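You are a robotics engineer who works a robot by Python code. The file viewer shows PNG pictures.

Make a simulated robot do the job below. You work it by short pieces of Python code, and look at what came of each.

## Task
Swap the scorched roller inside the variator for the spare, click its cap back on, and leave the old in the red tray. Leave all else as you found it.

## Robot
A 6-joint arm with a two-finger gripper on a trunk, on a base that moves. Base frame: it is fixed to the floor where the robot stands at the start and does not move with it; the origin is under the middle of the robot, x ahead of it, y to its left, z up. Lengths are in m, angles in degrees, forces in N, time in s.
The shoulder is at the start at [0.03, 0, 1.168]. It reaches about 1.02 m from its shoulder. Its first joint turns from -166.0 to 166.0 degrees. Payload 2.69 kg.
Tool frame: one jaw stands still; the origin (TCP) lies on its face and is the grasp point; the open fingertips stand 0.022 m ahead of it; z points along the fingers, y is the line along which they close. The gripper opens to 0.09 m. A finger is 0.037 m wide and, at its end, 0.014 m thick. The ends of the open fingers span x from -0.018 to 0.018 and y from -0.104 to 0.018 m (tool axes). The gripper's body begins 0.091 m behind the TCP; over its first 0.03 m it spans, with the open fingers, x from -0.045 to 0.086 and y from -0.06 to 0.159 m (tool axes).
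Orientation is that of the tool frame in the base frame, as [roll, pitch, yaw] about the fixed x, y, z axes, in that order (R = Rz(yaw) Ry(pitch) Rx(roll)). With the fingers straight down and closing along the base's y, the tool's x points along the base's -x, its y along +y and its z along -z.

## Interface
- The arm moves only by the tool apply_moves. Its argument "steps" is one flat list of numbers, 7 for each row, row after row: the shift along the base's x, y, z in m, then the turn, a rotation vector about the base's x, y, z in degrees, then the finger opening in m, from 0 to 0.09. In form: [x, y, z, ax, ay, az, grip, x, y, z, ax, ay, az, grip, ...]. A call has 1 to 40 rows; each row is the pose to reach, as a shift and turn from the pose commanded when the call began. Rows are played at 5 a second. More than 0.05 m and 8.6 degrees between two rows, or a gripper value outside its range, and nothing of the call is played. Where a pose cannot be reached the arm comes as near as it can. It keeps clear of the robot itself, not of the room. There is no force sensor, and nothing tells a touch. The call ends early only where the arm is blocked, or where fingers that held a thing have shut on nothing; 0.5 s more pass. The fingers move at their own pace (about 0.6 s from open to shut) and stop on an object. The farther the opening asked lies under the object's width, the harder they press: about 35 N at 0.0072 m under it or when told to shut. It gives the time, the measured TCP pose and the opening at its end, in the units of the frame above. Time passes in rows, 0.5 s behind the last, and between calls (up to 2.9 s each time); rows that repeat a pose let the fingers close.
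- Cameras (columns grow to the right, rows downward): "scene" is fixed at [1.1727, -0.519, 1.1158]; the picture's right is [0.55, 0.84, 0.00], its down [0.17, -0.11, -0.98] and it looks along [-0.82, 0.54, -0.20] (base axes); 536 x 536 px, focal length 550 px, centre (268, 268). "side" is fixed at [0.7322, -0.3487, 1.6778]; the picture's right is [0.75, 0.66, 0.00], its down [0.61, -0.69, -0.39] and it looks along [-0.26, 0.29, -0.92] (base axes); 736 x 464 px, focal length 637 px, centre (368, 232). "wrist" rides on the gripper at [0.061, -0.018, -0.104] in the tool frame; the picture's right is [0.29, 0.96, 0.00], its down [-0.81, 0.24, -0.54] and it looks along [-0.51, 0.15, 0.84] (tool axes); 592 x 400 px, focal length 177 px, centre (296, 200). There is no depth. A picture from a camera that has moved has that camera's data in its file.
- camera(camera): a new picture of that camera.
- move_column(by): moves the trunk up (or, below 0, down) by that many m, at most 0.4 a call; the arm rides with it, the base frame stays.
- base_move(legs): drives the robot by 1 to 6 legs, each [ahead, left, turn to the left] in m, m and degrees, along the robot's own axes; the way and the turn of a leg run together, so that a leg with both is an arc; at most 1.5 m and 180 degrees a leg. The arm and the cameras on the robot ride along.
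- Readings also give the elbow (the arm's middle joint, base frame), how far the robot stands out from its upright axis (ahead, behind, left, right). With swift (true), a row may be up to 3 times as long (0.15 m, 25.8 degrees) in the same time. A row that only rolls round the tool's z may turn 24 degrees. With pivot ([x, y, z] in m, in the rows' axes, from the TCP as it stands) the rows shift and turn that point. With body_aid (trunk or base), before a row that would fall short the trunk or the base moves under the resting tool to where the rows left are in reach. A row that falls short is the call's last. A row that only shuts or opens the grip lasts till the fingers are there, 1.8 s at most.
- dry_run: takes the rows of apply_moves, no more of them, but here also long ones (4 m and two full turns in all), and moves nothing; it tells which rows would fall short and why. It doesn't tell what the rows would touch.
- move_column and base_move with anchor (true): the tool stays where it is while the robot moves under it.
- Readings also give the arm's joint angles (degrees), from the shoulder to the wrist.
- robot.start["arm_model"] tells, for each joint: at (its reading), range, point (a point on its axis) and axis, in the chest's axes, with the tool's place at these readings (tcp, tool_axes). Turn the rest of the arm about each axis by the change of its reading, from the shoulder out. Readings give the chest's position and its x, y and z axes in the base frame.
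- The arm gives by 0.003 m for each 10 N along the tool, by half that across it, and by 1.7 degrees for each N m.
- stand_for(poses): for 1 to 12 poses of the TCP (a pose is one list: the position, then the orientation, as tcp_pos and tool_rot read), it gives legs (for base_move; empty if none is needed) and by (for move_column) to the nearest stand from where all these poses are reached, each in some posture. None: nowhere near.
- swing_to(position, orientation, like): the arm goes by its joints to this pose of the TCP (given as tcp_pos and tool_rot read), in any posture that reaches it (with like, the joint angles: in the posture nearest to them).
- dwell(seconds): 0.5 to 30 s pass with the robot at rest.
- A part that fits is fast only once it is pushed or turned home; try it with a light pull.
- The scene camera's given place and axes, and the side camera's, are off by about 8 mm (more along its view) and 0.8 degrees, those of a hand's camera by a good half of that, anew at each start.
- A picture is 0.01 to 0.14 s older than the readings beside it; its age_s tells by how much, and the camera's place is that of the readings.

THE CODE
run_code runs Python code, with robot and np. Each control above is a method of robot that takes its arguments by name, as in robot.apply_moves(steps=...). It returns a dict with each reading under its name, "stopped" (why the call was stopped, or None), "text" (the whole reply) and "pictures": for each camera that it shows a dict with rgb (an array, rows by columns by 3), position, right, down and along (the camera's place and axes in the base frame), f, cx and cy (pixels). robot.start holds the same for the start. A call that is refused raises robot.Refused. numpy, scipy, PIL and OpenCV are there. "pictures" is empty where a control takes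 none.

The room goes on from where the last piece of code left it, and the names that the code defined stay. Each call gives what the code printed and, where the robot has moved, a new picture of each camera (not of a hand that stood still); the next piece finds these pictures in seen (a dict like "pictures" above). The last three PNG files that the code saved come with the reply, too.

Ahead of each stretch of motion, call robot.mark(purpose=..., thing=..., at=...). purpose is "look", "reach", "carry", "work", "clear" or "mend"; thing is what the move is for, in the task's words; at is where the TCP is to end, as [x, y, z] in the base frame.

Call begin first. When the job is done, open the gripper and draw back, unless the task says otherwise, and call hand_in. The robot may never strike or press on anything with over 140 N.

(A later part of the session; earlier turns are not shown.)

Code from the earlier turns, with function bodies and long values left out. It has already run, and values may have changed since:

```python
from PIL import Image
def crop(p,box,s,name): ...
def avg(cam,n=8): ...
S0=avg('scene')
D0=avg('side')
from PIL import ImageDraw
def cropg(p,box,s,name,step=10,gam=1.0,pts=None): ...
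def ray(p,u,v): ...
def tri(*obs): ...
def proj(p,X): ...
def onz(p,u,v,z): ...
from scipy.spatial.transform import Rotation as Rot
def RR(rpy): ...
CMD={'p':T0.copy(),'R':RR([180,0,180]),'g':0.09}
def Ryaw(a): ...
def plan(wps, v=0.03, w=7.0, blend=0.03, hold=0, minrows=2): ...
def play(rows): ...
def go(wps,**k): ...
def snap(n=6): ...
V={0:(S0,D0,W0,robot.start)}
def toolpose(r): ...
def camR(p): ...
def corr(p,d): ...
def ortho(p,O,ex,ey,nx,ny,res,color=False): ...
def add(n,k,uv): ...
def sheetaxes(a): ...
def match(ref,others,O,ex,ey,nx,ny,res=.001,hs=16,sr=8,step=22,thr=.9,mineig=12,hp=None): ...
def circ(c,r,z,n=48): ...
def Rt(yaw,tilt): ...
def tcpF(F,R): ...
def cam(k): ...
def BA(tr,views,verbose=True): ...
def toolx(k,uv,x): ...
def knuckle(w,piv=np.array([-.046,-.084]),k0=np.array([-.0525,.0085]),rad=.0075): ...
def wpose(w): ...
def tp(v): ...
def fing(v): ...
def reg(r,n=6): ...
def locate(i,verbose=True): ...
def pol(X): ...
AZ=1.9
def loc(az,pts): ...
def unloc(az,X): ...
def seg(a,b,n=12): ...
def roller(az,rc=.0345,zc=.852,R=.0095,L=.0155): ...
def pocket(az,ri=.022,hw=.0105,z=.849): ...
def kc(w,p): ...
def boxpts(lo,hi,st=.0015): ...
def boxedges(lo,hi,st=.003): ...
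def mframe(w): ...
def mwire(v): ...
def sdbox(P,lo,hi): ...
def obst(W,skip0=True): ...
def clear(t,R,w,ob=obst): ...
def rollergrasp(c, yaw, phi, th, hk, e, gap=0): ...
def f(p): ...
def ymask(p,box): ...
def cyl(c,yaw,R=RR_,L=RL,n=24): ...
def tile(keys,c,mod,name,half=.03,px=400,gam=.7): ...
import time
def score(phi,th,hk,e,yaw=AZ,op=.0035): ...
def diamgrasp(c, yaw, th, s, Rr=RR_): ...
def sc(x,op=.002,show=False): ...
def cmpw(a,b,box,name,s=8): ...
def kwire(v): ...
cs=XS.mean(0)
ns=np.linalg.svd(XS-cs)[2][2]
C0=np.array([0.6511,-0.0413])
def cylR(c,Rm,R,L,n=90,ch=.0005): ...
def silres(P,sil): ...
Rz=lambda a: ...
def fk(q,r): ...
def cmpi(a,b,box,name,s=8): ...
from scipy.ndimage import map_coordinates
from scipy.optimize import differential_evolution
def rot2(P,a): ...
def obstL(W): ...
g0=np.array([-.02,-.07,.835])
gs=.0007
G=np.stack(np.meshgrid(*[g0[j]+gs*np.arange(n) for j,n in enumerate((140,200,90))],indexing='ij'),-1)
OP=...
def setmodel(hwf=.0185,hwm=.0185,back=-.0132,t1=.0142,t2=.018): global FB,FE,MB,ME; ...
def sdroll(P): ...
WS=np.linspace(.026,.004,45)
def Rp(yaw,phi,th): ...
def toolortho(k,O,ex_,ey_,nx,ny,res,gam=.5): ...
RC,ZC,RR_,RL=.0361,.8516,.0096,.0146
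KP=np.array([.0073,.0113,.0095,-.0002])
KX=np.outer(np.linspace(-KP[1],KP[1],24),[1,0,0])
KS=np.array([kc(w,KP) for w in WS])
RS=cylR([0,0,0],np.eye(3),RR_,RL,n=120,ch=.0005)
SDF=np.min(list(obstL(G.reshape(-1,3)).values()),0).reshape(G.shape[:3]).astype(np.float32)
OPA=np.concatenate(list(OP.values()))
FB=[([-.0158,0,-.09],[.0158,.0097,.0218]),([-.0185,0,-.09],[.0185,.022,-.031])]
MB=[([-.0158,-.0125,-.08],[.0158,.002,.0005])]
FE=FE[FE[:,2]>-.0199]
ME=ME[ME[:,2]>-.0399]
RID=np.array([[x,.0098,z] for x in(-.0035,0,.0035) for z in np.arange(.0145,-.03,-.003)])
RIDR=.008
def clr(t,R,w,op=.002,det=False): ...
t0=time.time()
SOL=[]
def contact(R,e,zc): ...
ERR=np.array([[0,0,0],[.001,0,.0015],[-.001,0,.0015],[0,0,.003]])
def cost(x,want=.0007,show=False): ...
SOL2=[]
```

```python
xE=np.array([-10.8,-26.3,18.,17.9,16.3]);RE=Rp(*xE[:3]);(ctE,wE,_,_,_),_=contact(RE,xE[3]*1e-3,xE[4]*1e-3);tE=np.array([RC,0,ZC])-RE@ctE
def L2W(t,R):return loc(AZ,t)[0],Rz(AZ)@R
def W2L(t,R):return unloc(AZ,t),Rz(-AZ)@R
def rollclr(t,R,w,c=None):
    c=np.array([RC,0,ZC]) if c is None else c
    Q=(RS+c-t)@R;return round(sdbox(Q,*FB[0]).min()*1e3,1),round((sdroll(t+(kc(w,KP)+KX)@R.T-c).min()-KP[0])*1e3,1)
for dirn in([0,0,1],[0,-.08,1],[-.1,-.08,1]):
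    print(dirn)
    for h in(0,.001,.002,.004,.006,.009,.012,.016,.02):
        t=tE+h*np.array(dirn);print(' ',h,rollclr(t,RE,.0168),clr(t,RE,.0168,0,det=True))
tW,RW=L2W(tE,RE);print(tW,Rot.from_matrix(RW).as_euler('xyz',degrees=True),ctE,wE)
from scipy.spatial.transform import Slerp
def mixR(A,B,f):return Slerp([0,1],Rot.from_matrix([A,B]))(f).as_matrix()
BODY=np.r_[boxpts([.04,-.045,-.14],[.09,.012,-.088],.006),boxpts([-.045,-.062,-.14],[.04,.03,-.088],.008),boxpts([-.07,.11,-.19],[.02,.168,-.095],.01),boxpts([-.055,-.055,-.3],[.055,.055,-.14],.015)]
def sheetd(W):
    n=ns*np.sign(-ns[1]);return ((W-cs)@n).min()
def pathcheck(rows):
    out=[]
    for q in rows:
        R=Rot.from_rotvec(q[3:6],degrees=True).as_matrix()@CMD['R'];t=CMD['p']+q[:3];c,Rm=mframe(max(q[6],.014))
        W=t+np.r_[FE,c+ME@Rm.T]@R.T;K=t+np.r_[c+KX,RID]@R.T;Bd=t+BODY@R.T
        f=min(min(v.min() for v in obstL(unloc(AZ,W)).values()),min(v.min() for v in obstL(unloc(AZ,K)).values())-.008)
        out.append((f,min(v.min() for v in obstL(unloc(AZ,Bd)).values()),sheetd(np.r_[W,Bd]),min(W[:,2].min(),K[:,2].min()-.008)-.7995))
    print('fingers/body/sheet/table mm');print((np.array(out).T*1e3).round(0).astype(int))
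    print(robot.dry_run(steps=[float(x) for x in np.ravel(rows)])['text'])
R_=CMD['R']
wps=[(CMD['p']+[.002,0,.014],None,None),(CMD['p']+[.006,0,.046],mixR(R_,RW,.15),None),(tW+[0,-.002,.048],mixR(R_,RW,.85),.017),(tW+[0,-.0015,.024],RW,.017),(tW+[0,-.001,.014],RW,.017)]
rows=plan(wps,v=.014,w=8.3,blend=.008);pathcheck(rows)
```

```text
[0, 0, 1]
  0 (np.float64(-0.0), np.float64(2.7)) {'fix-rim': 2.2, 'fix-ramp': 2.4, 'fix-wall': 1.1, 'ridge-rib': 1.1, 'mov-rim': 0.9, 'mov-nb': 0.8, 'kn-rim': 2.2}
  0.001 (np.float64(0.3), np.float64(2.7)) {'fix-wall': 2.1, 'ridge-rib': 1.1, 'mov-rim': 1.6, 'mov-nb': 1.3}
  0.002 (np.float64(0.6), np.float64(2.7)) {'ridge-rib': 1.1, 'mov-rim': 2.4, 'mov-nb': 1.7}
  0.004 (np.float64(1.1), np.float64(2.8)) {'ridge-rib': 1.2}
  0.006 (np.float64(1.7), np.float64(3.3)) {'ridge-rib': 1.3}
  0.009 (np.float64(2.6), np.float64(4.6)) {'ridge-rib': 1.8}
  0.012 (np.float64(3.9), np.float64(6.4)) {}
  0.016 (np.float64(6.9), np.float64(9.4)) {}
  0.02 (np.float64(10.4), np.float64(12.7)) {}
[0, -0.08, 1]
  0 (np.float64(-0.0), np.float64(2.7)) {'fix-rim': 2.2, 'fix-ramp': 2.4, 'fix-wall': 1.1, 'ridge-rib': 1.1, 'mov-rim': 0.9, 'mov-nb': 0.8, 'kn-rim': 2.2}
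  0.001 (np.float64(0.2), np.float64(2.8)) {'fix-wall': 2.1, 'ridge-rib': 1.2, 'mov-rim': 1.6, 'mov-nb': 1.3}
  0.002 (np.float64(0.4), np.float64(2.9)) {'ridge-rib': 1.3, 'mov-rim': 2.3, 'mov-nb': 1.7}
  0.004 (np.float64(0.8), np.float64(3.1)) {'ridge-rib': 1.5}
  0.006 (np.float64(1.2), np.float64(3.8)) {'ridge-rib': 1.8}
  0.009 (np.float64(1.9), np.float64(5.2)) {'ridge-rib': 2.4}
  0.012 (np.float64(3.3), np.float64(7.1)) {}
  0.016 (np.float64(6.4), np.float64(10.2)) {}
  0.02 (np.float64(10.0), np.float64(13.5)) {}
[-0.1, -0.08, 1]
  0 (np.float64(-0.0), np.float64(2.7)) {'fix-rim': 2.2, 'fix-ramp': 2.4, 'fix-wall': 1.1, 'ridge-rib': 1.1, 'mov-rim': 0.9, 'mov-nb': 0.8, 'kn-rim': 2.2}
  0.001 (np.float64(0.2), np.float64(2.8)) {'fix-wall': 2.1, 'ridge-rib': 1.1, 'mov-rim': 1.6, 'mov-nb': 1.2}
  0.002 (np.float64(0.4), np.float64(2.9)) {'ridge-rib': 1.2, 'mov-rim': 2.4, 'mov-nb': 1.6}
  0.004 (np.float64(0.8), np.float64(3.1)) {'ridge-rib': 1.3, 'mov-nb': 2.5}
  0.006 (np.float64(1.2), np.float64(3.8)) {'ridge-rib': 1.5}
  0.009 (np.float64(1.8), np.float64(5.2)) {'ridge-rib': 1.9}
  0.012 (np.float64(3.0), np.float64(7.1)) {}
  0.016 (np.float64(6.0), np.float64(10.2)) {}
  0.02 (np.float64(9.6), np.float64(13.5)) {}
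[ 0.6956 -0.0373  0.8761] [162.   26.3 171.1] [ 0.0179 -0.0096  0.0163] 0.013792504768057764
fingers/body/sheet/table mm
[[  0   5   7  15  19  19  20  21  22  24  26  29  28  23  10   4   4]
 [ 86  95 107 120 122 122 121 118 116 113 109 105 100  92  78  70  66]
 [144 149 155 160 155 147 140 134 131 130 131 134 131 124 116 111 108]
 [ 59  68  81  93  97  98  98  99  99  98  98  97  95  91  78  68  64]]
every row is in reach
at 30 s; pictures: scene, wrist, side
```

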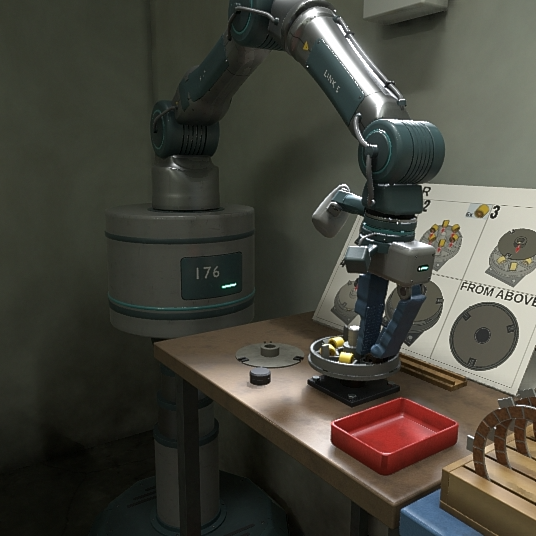

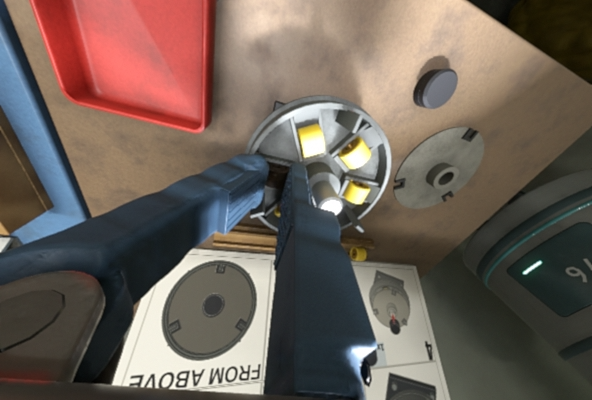

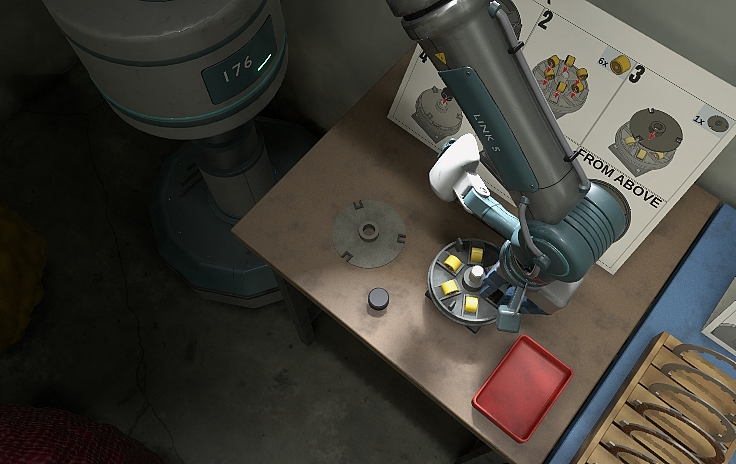

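```python
robot.mark(purpose='mend',thing='scorched roller',at=tW.round(4).tolist())
wps=[(CMD['p']+[.002,0,.014],None,None),(CMD['p']+[.006,0,.046],mixR(R_,RW,.15),None),(tW+[0,-.002,.048],mixR(R_,RW,.9),.017),(tW+[0,-.0015,.028],RW,.017)]
rows=plan(wps,v=.014,w=8.3,blend=.008);rows=np.r_[rows,rows[-1:]+[0,0,-.005,0,0,0,0],rows[-1:]+[0,0.0003,-.010,0,0,0,0],rows[-1:]+[0,0.0005,-.014,0,0,0,0]]
r=play(rows);print(r['joint angles'])
i,s,d,w=reg(r);locate(i)
def state(i):
    t,R=tp(i);tl,Rl=W2L(t,R);print('rel to grasp (mm)',((tl-tE)*1e3).round(1),'roller gaps',rollclr(tl,Rl,V[i][3]['width']),clr(tl,Rl,V[i][3]['width'],0,det=True));return tl-tE
state(i)
ROLD=loc(AZ,[RC,0,ZC])[0]
def vmod(i):return np.r_[cyl(ROLD,AZ,RR_,RL),kwire(i),circ(C0,.015,.8615,30),circ(C0,.008,.886,20),circ(C0,.0553,.855,90),loc(AZ+30,seg([.0465,0,.871],[.0575,0,.871],5))]
cropg(s,(330,300,420,385),11,'a.png',gam=.6,pts=proj(s,vmod(i)))
cropg(w,(200,60,370,230),6.5,'b.png',gam=.7,pts=proj(cam(f'W{i}'),vmod(i)))
cropg(d,(460,255,540,335),11,'c.png',gam=.7,pts=proj(d,vmod(i)))
```

```text
rows 19 stopped None cmd [ 0.6956 -0.0383  0.8901] tcp [0.6949, -0.0406, 0.8926] d(mm) [-0.7 -2.3  2.5] rot [162.3, 26.1, 171.1] w 0.0166
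[9.9, 49.8, 0.0, 99.6, 76.6, 18.8, -76.8]
view 14 settled [ 0.6959 -0.0399  0.8911] d(mm) [ 0.3 -1.6  1. ] drot [-0.2   0.15 -0.08]
located 14 28 rms 0.14 [ 0.6954 -0.0401  0.891 ] vs cmd(mm) [-0.2 -1.8  1. ] drot [-0.25  0.2  -0.1 ]
rel to grasp (mm) [-0.3 -2.8 15. ] roller gaps (np.float64(5.0), np.float64(10.5)) {}
at 35 s; pictures: scene, wrist, side, a.png, b.png, c.png
```

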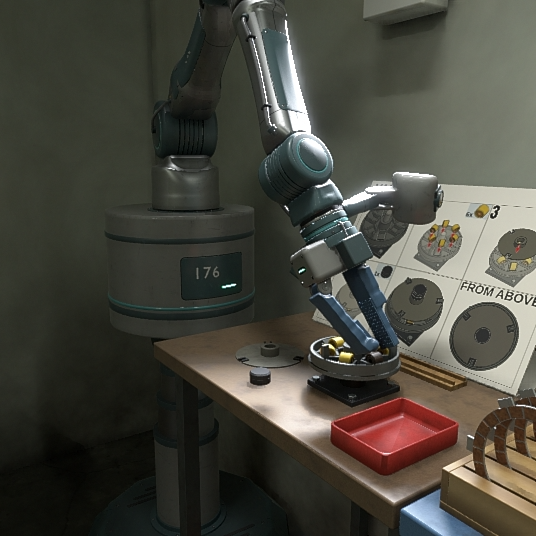

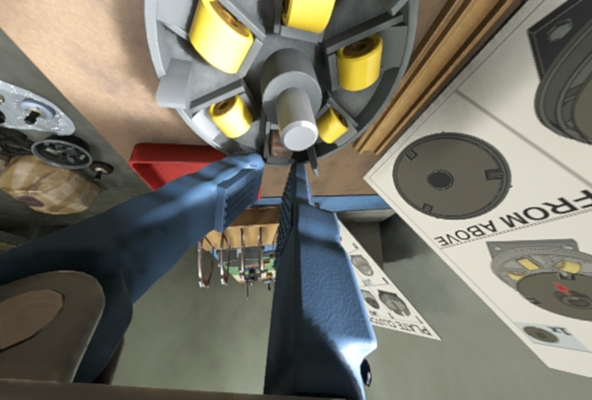

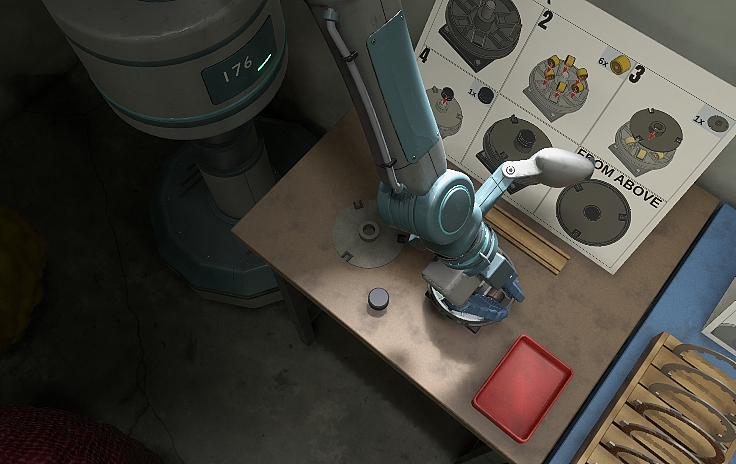

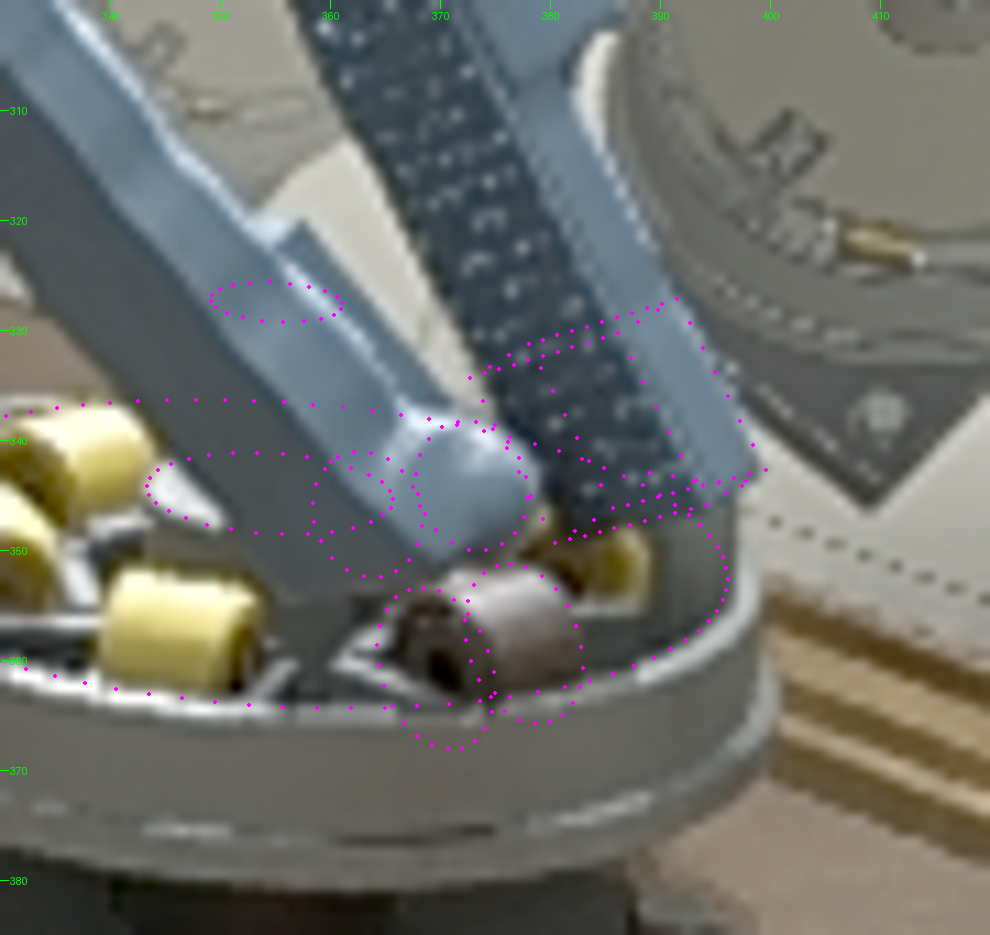

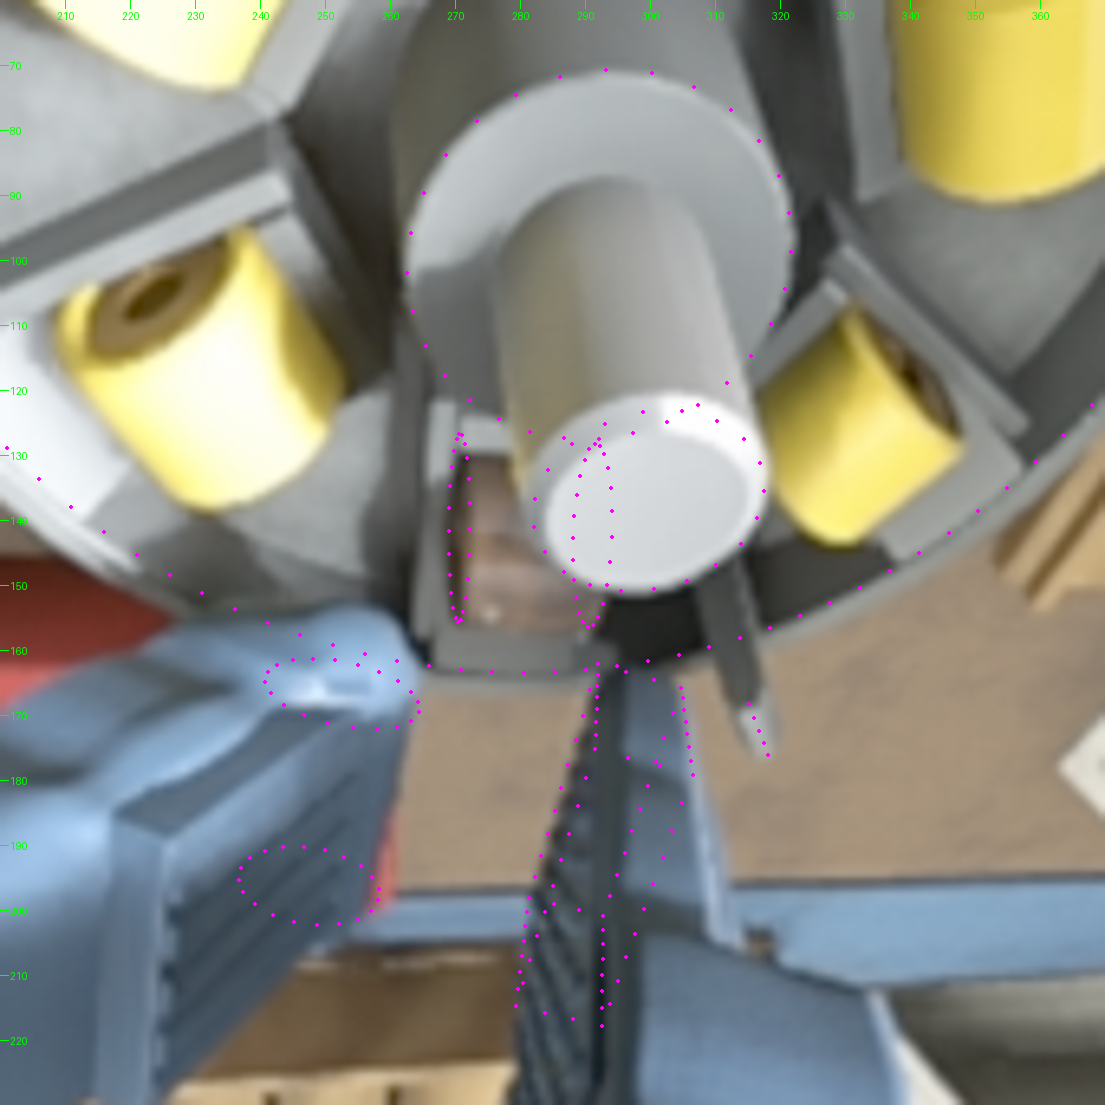

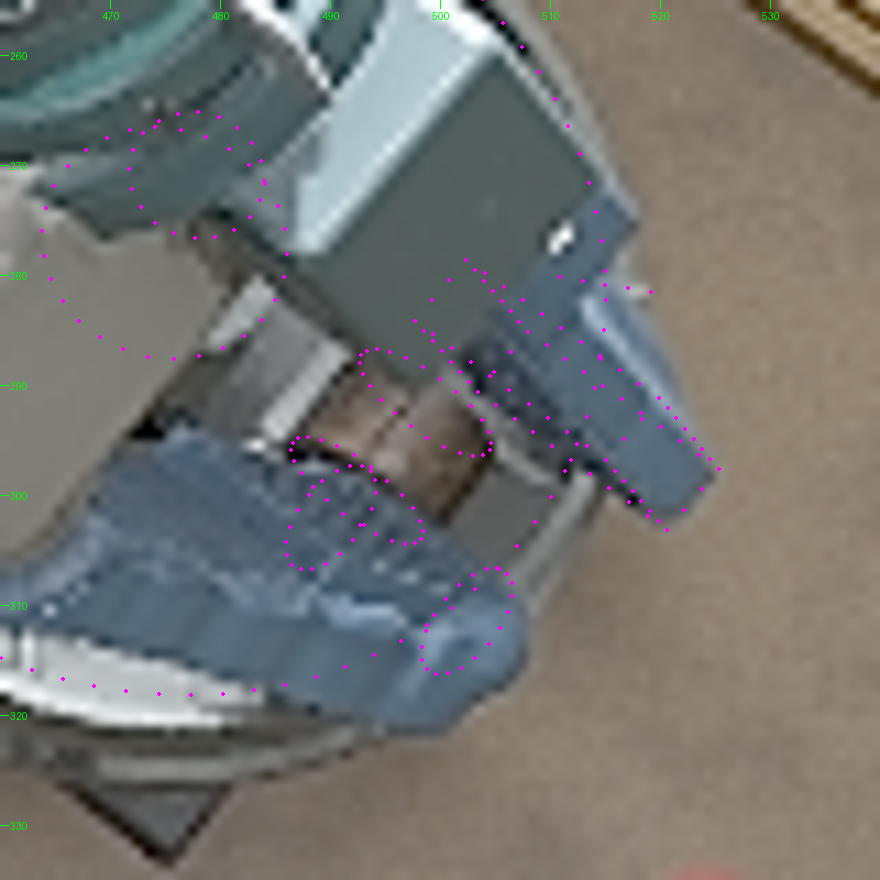

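```python
robot.mark(purpose='reach',thing='scorched roller',at=tW.round(4).tolist())
dd=tW-tp(i)[0]
r=play([[dd[0]*a,dd[1]*a,dd[2]*b,0,0,0,.017] for a,b in((.5,.22),(.8,.48),(.92,.7),(1,.88),(1,1))])
i,s,d,w=reg(r);locate(i);state(i)
cropg(s,(340,315,410,380),13,'a.png',gam=.6,pts=proj(s,vmod(i)))
cropg(w,(235,120,335,210),11,'b.png',gam=.7,pts=proj(cam(f'W{i}'),vmod(i)))
cropg(d,(470,270,530,330),14,'c.png',gam=.7,pts=proj(d,vmod(i)))
```

```text
rows 5 stopped None cmd [ 0.6958 -0.0355  0.8751] tcp [0.6973, -0.0366, 0.8769] d(mm) [ 1.5 -1.1  1.8] rot [162.3, 26.1, 171.1] w 0.0166
view 15 settled [ 0.6961 -0.035   0.875 ] d(mm) [ 0.3  0.5 -0.1] drot [-0.2   0.14 -0.04]
located 15 23 rms 0.17 [ 0.696  -0.0359  0.8762] vs cmd(mm) [ 0.2 -0.4  1.1] drot [-0.2   0.14 -0.04]
rel to grasp (mm) [0.4 1.4 0.1] roller gaps (np.float64(1.3), np.float64(1.2)) {'fix-rim': 2.0, 'fix-rib': 1.6, 'fix-ramp': 2.2, 'fix-wall': 1.2, 'ridge-rim': 2.5, 'ridge-rib': 0.1, 'mov-rim': 1.2, 'mov-nb': 1.2}
at 36 s; pictures: scene, wrist, side, a.png, b.png, c.png
```

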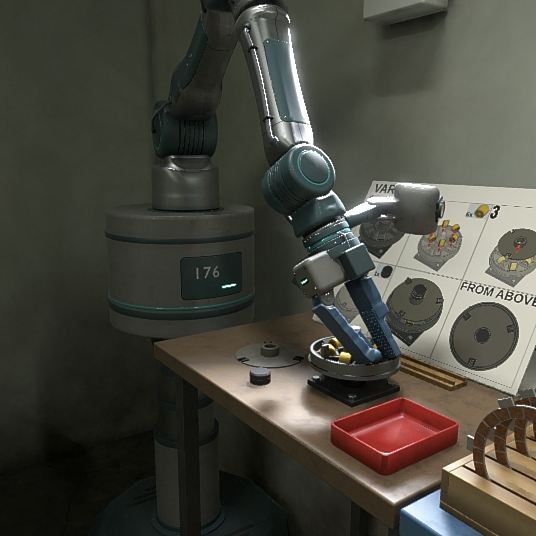

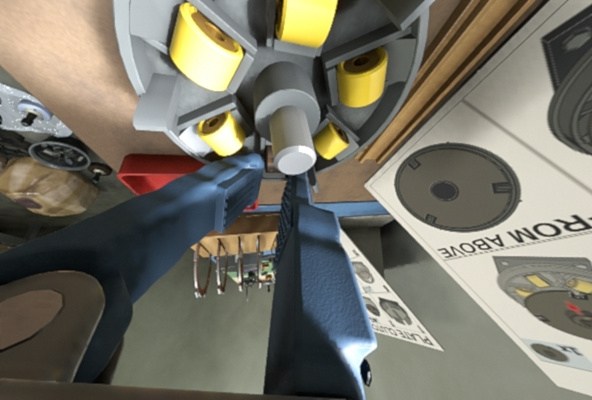

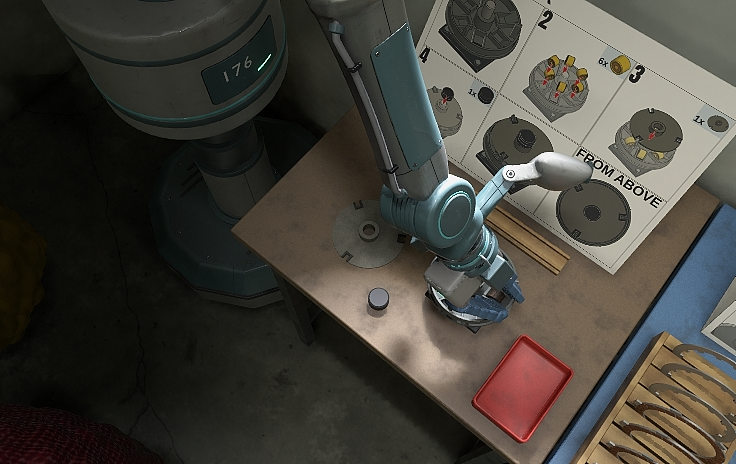

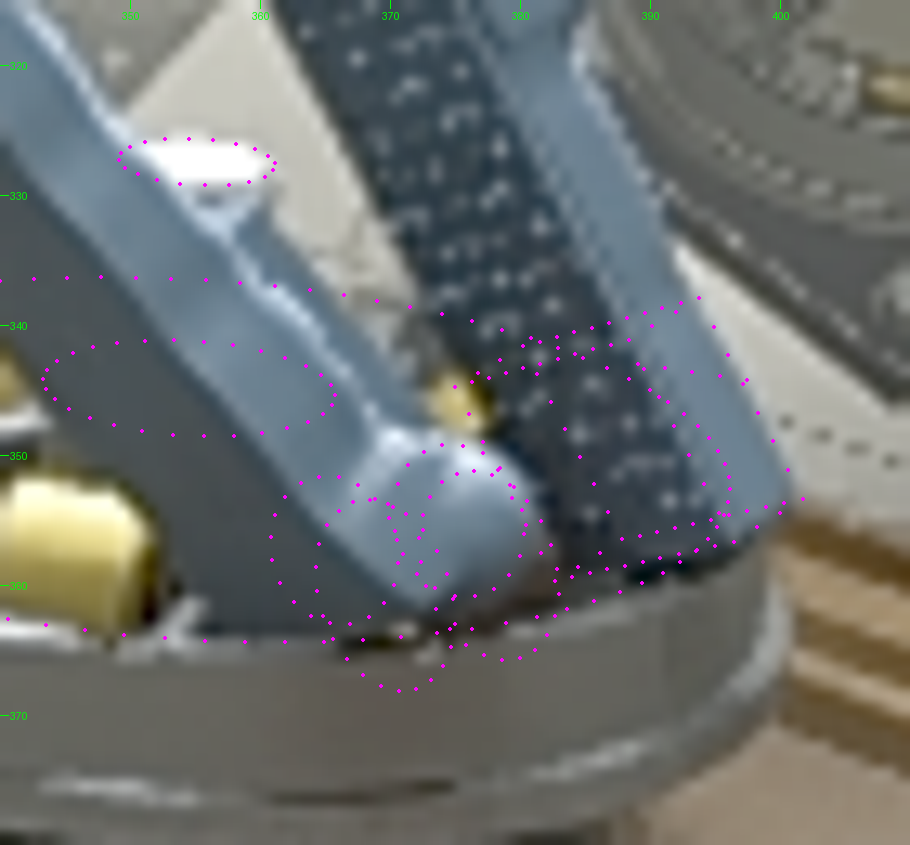

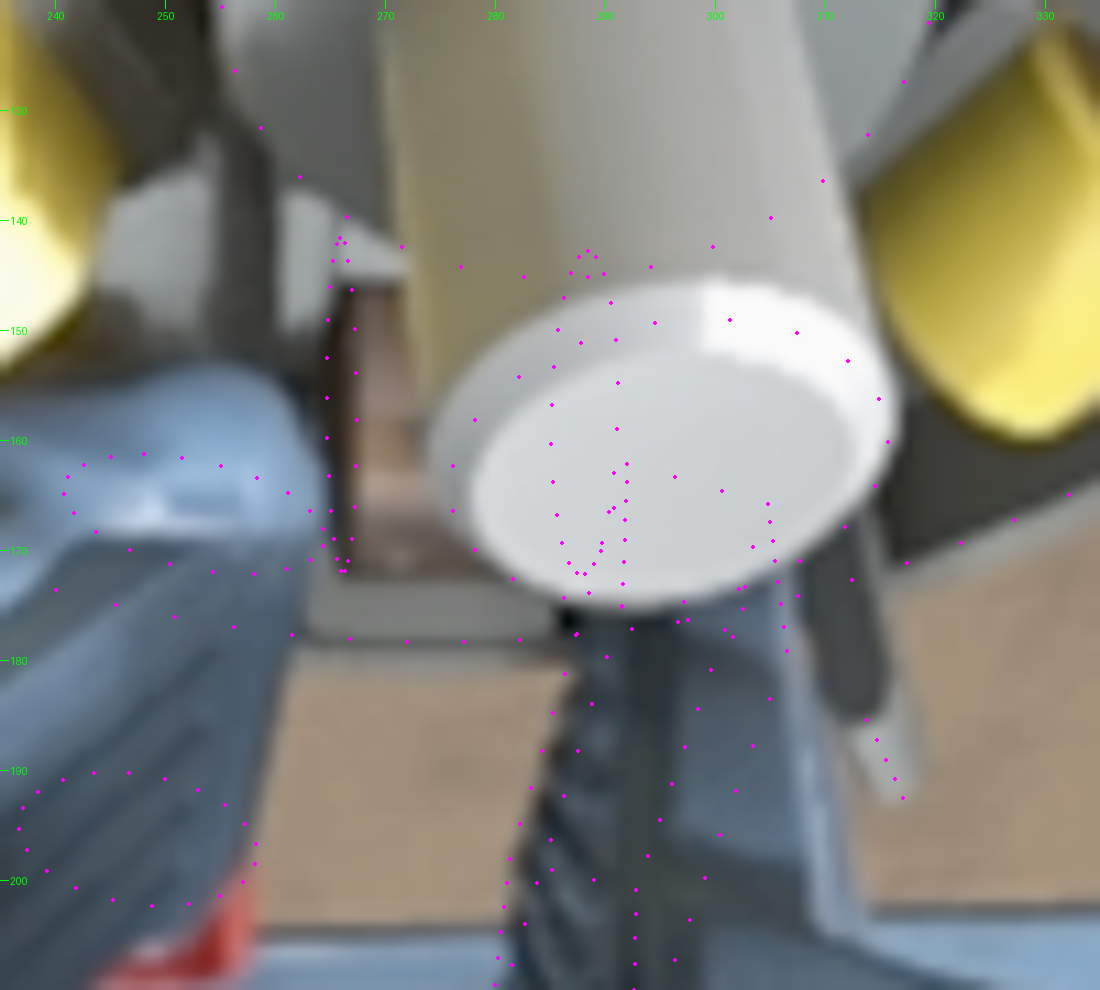

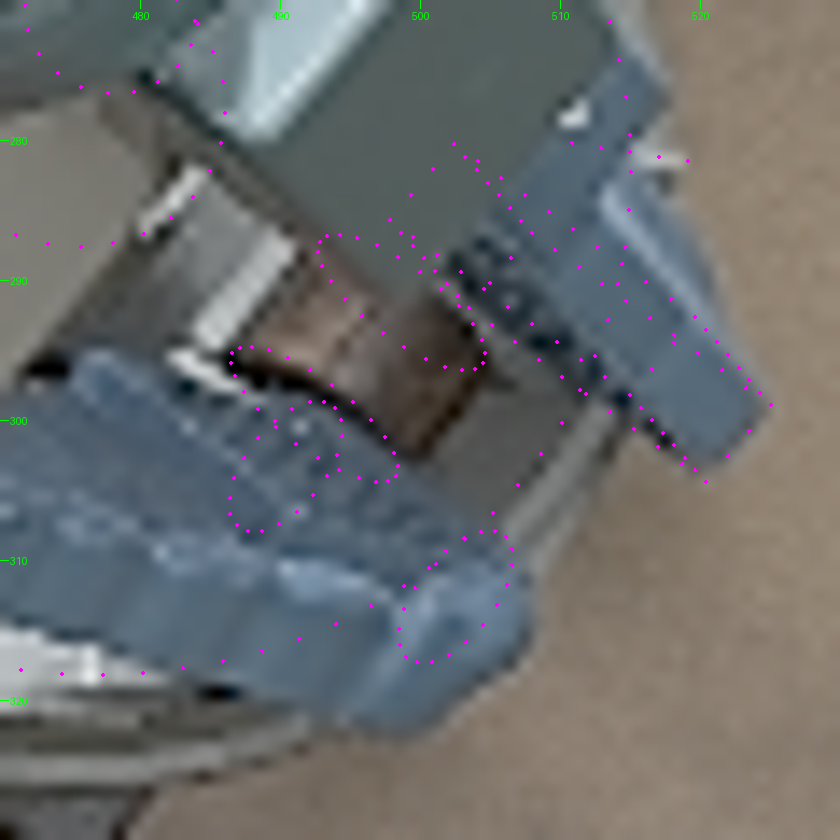

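```python
dd=np.array([-.0002,-.0014,-.0003])
r=play([[*dd,0,0,0,.017],[*dd,0,0,0,.013],[*dd,0,0,0,.009]])
i,s,d,w=reg(r);locate(i);state(i);iG=i
OLDGRASP=dict(CMD)
cropg(w,(235,120,335,210),8,'c.png',gam=.7)
assert r['width']>.012
robot.mark(purpose='carry',thing='scorched roller',at=[0.795,-0.10,0.837])
r=play([[0,-.06*z,z,0,0,0,.009] for z in(.002,.005,.009,.013)])
i,s,d,w=reg(r);locate(i);state(i)
cropg(s,(340,315,410,380),13,'a.png',gam=.6)
cropg(w,(215,90,355,210),8,'b.png',gam=.7)
```

```text
rows 3 stopped None cmd [ 0.6956 -0.0369  0.8748] tcp [0.6958, -0.0382, 0.8767] d(mm) [ 0.2 -1.3  1.9] rot [162.2, 26.0, 171.2] w 0.0132
view 16 settled [ 0.6965 -0.0369  0.8763] d(mm) [0.9 0.  1.5] drot [-0.06  0.39 -0.03]
located 16 22 rms 0.16 [ 0.6959 -0.0377  0.8761] vs cmd(mm) [ 0.3 -0.8  1.2] drot [-0.16  0.38  0.  ]
rel to grasp (mm) [ 0.3 -0.4 -0. ] roller gaps (np.float64(-0.4), np.float64(-0.1)) {'fix-rim': 2.1, 'fix-ramp': 2.2, 'fix-wall': 1.1, 'ridge-rib': 1.6, 'mov-nb': 1.6}
rows 4 stopped None cmd [ 0.6956 -0.0377  0.8878] tcp [0.6937, -0.0386, 0.888] d(mm) [-1.9 -0.9  0.2] rot [162.3, 26.0, 171.1] w 0.0132
view 17 settled [ 0.6948 -0.0373  0.8882] d(mm) [-0.8  0.4  0.4] drot [-0.06  0.34  0.01]
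located 17 29 rms 0.12 [ 0.6948 -0.0376  0.8881] vs cmd(mm) [-0.8  0.1  0.3] drot [-0.11  0.35 -0.03]
rel to grasp (mm) [-0.8 -0.2 12. ] roller gaps (np.float64(3.6), np.float64(5.9)) {}
at 38 s; pictures: scene, wrist, side, c.png, a.png, b.png
```

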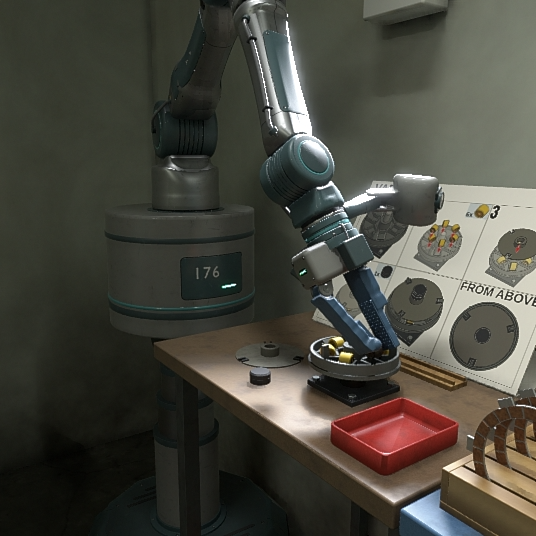

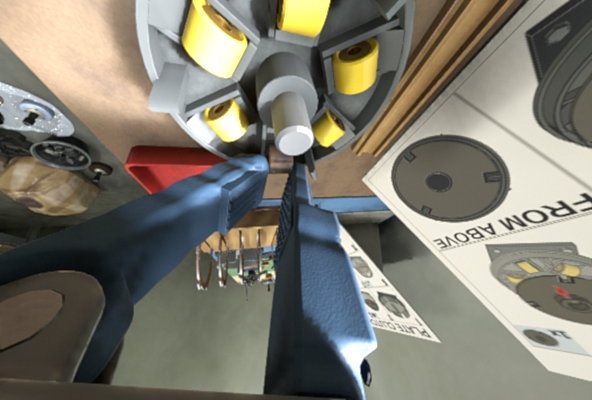

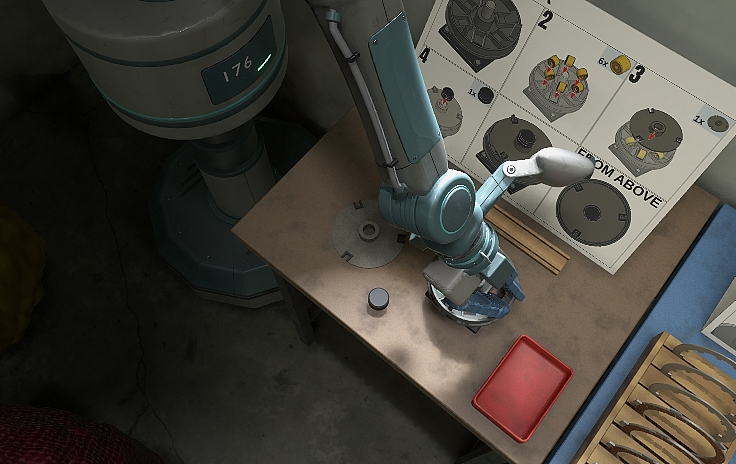

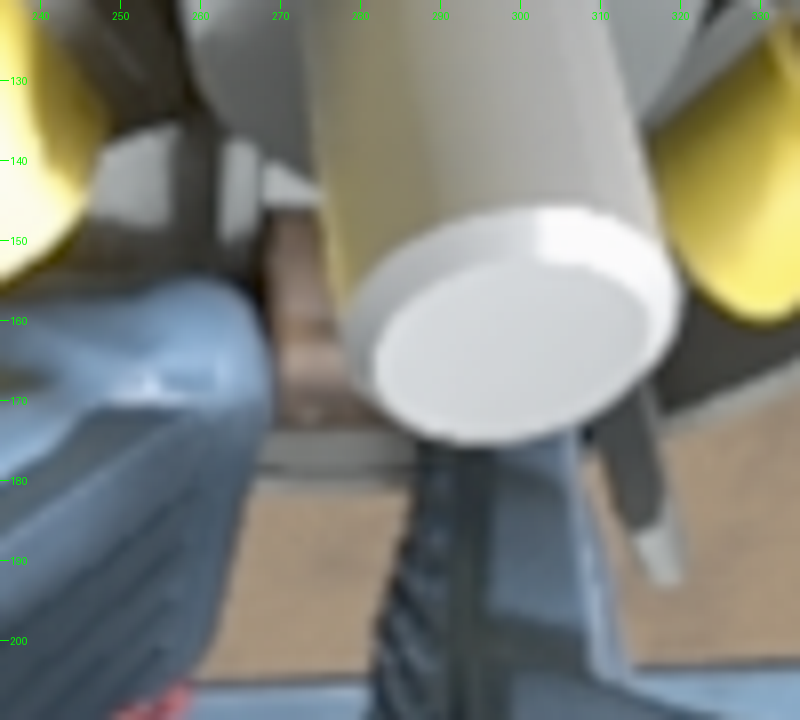

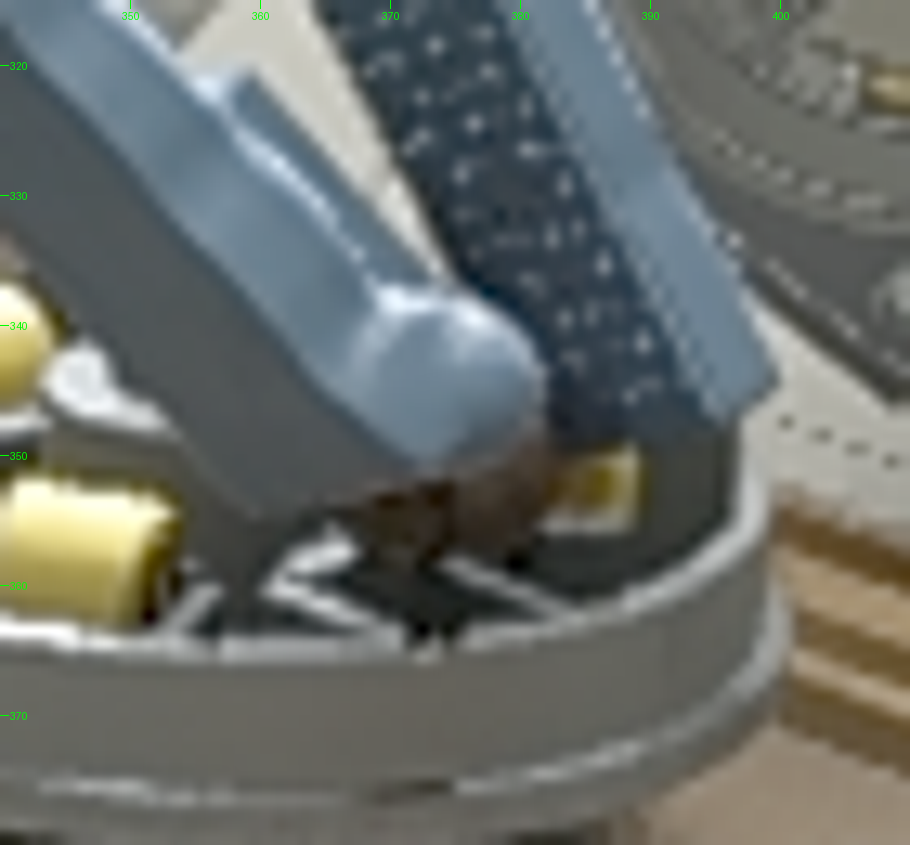

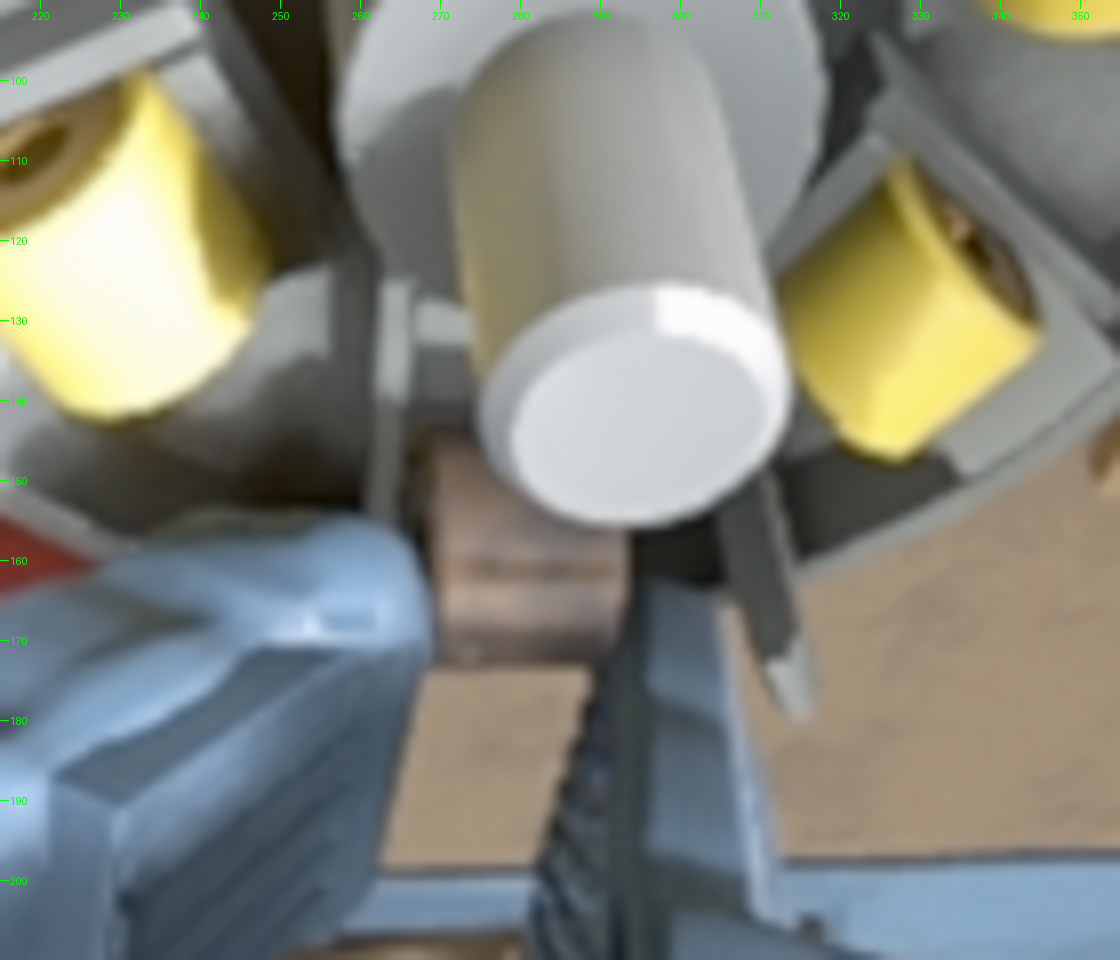

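```python
tG,RG=tp(16);ctO=RG.T@(ROLD-tG);print(ctO)
def trayd(W):
    L=(W-[0.789,-0.105,0])@Rz(2.2);La=np.abs(L)
    return np.min([sdbox(La,[.0385,-1,.79],[.044,.063,.8245]),sdbox(La,[-1,.0575,.79],[.044,.063,.8245]),sdbox(La,[-1,-1,.79],[.044,.063,.8025])],0)
def traycheck(rows):
    o=[]
    for q in rows:
        R=Rot.from_rotvec(q[3:6],degrees=True).as_matrix()@CMD['R'];t=CMD['p']+q[:3];c,Rm=mframe(max(q[6],.014))
        o.append((min(trayd(t+np.r_[FE,c+ME@Rm.T]@R.T).min(),trayd(t+np.r_[c+KX,RID]@R.T).min()-.008),trayd((t+R@ctO)[None])[0]-RR_,min(v.min() for v in obstL(unloc(AZ,(t+R@ctO)[None])).values())-RR_))
    print('fingers-tray / roller-tray / roller-variator');print((np.array(o).T*1e3).round(0).astype(int))
RT=Rz(AZ)@Rot.from_euler('y',18,degrees=True).as_matrix()@RE
tT=np.array([0.776,-0.098,0.8025+RR_])-RT@ctO;print(tT)
wps=[(CMD['p']+[.001,-.002,.026],None,None),(tT+[-.004,0,.07],RT,None),(tT+[0,0,.004],RT,None)]
rows=plan(wps,v=.02,w=5,blend=.025);pathcheck(rows);traycheck(rows)
print('tray floor',tri((cam('S0'),403,413.5),(cam('D0'),521,342))[0])
cropg(D0,(465,328,580,450),7,'a.png',gam=.9,pts=proj(cam('D0'),boxedges([-.0385,-.0575,.8025],[.0385,.0575,.8245],.008)@Rz(2.2).T+[.789,-.105,0]))
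cropg(S0,(325,390,465,480),7,'b.png',gam=.9,pts=proj(cam('S0'),boxedges([-.0385,-.0575,.8025],[.0385,.0575,.8245],.008)@Rz(2.2).T+[.789,-.105,0]))
```

```text
[ 0.0181 -0.0091  0.0164]
[ 0.7917 -0.0954  0.8328]
fingers/body/sheet/table mm
[[  4  13  27  32  39  51  64  72  73  72  71  71]
 [ 69  79  83  82  83  87  94  92  78  63  53  49]
 [110 118 130 139 148 157 165 165 158 148 142 139]
 [ 69  81  87  86  84  83  80  69  51  33  20  14]]
every row is in reach
fingers-tray / roller-tray / roller-variator
[[63 72 71 64 60 58 57 49 35 21 15 11]
 [62 69 66 58 53 50 49 41 27 17 10  4]
 [12 17 23 23 30 42 56 65 65 66 66 67]]
tray floor [ 0.7522 -0.0524  0.8058]
at 38 s; pictures: scene, wrist, side, a.png, b.png
```

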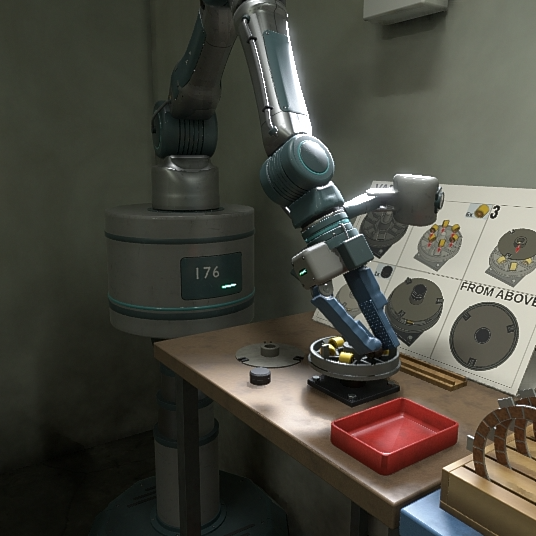

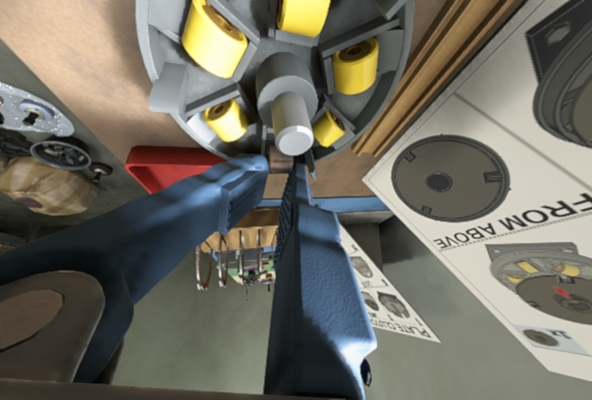

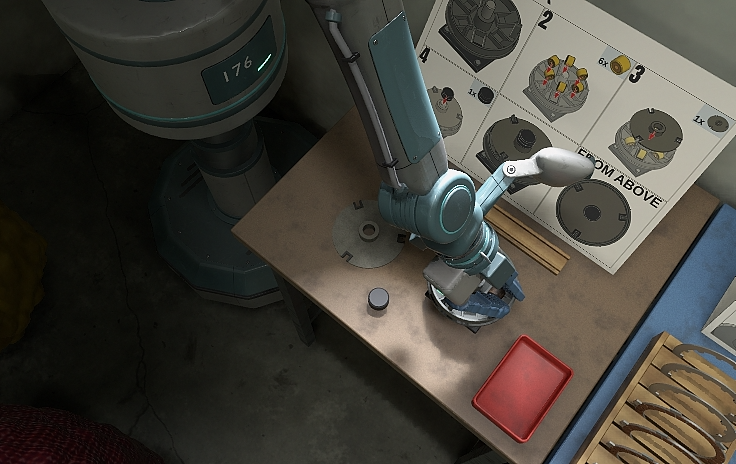

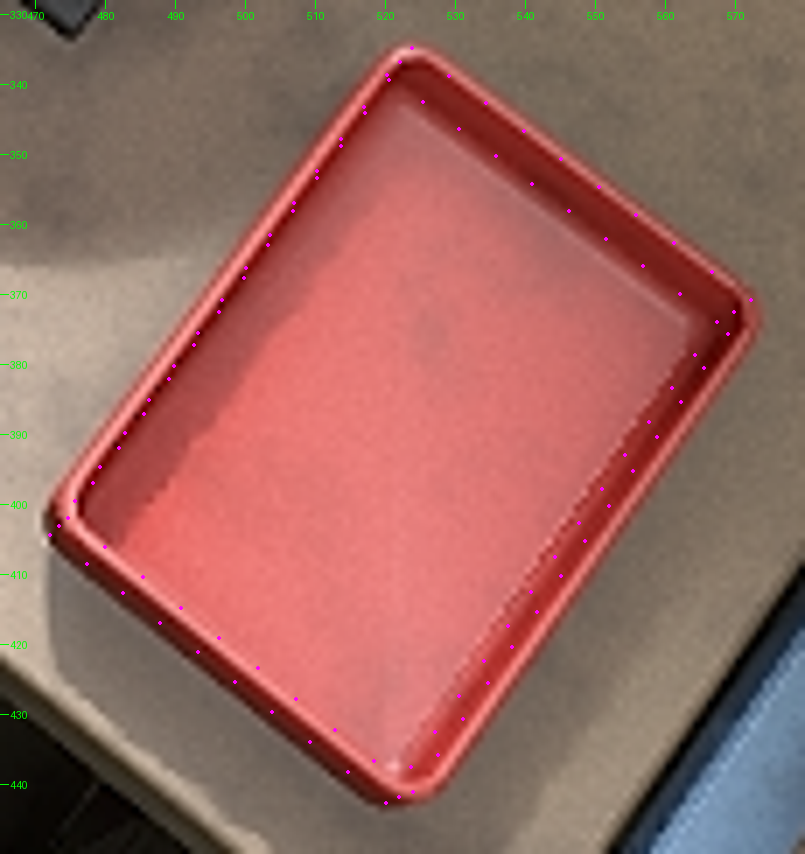

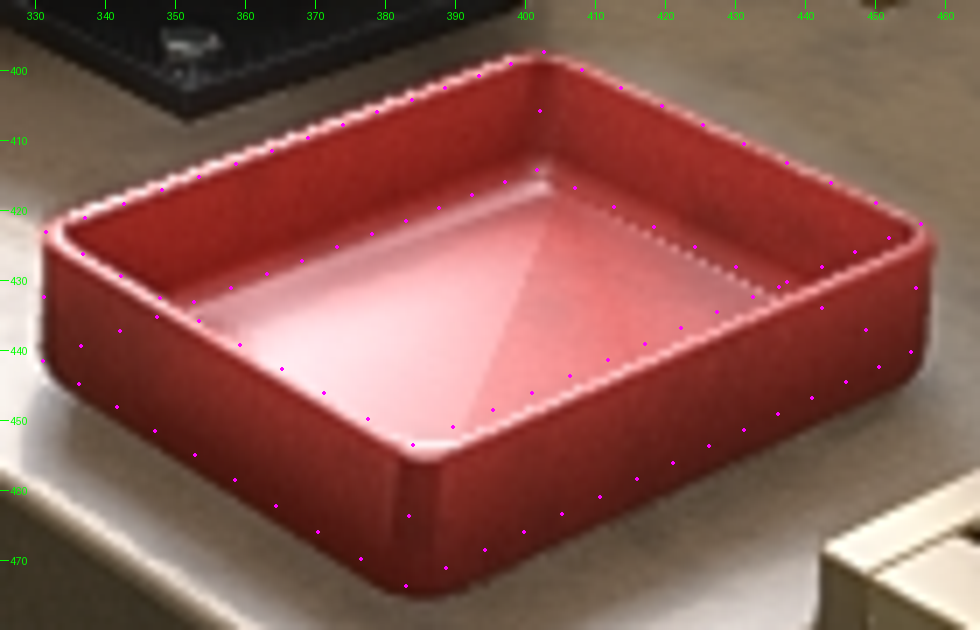

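```python
print('tray floor',tri((cam('S0'),403,416),(cam('D0'),521.7,343.3))[0])
robot.mark(purpose='carry',thing='scorched roller',at=tT.round(4).tolist())
rows=np.r_[rows,rows[-1:]+[0,0,-.0025,0,0,0,0],rows[-1:]+[0,0,-.004,0,0,0,0]]
r=play(rows)
i,s,d,w=reg(r);locate(i);t,R=tp(i);c=t+R@ctO;print('roller',c)
tile([f'S{i}',f'D{i}',f'W{i}'],c,cyl(c,AZ,RR_,RL),'a.png',half=.04)
cropg(cam(f'D{i}'),(425,160,475,205),18,'b.png',gam=.8,step=5)
cropg(cam('W9'),(360,205,425,275),13,'c.png',gam=.6,step=5)
```

```text
tray floor [ 0.7537 -0.053   0.8034]
rows 14 stopped None cmd [ 0.7917 -0.0954  0.8328] tcp [0.7911, -0.0977, 0.8344] d(mm) [-0.6 -2.3  1.6] rot [165.1, 8.7, 172.3] w 0.0132
view 18 settled [ 0.7907 -0.097   0.8331] d(mm) [-1.  -1.6  0.4] drot [ 0.09 -0.16  0.18]
few 0
roller [ 0.7751 -0.0996  0.8124]
at 41 s; pictures: scene, wrist, side, a.png, b.png, c.png
```

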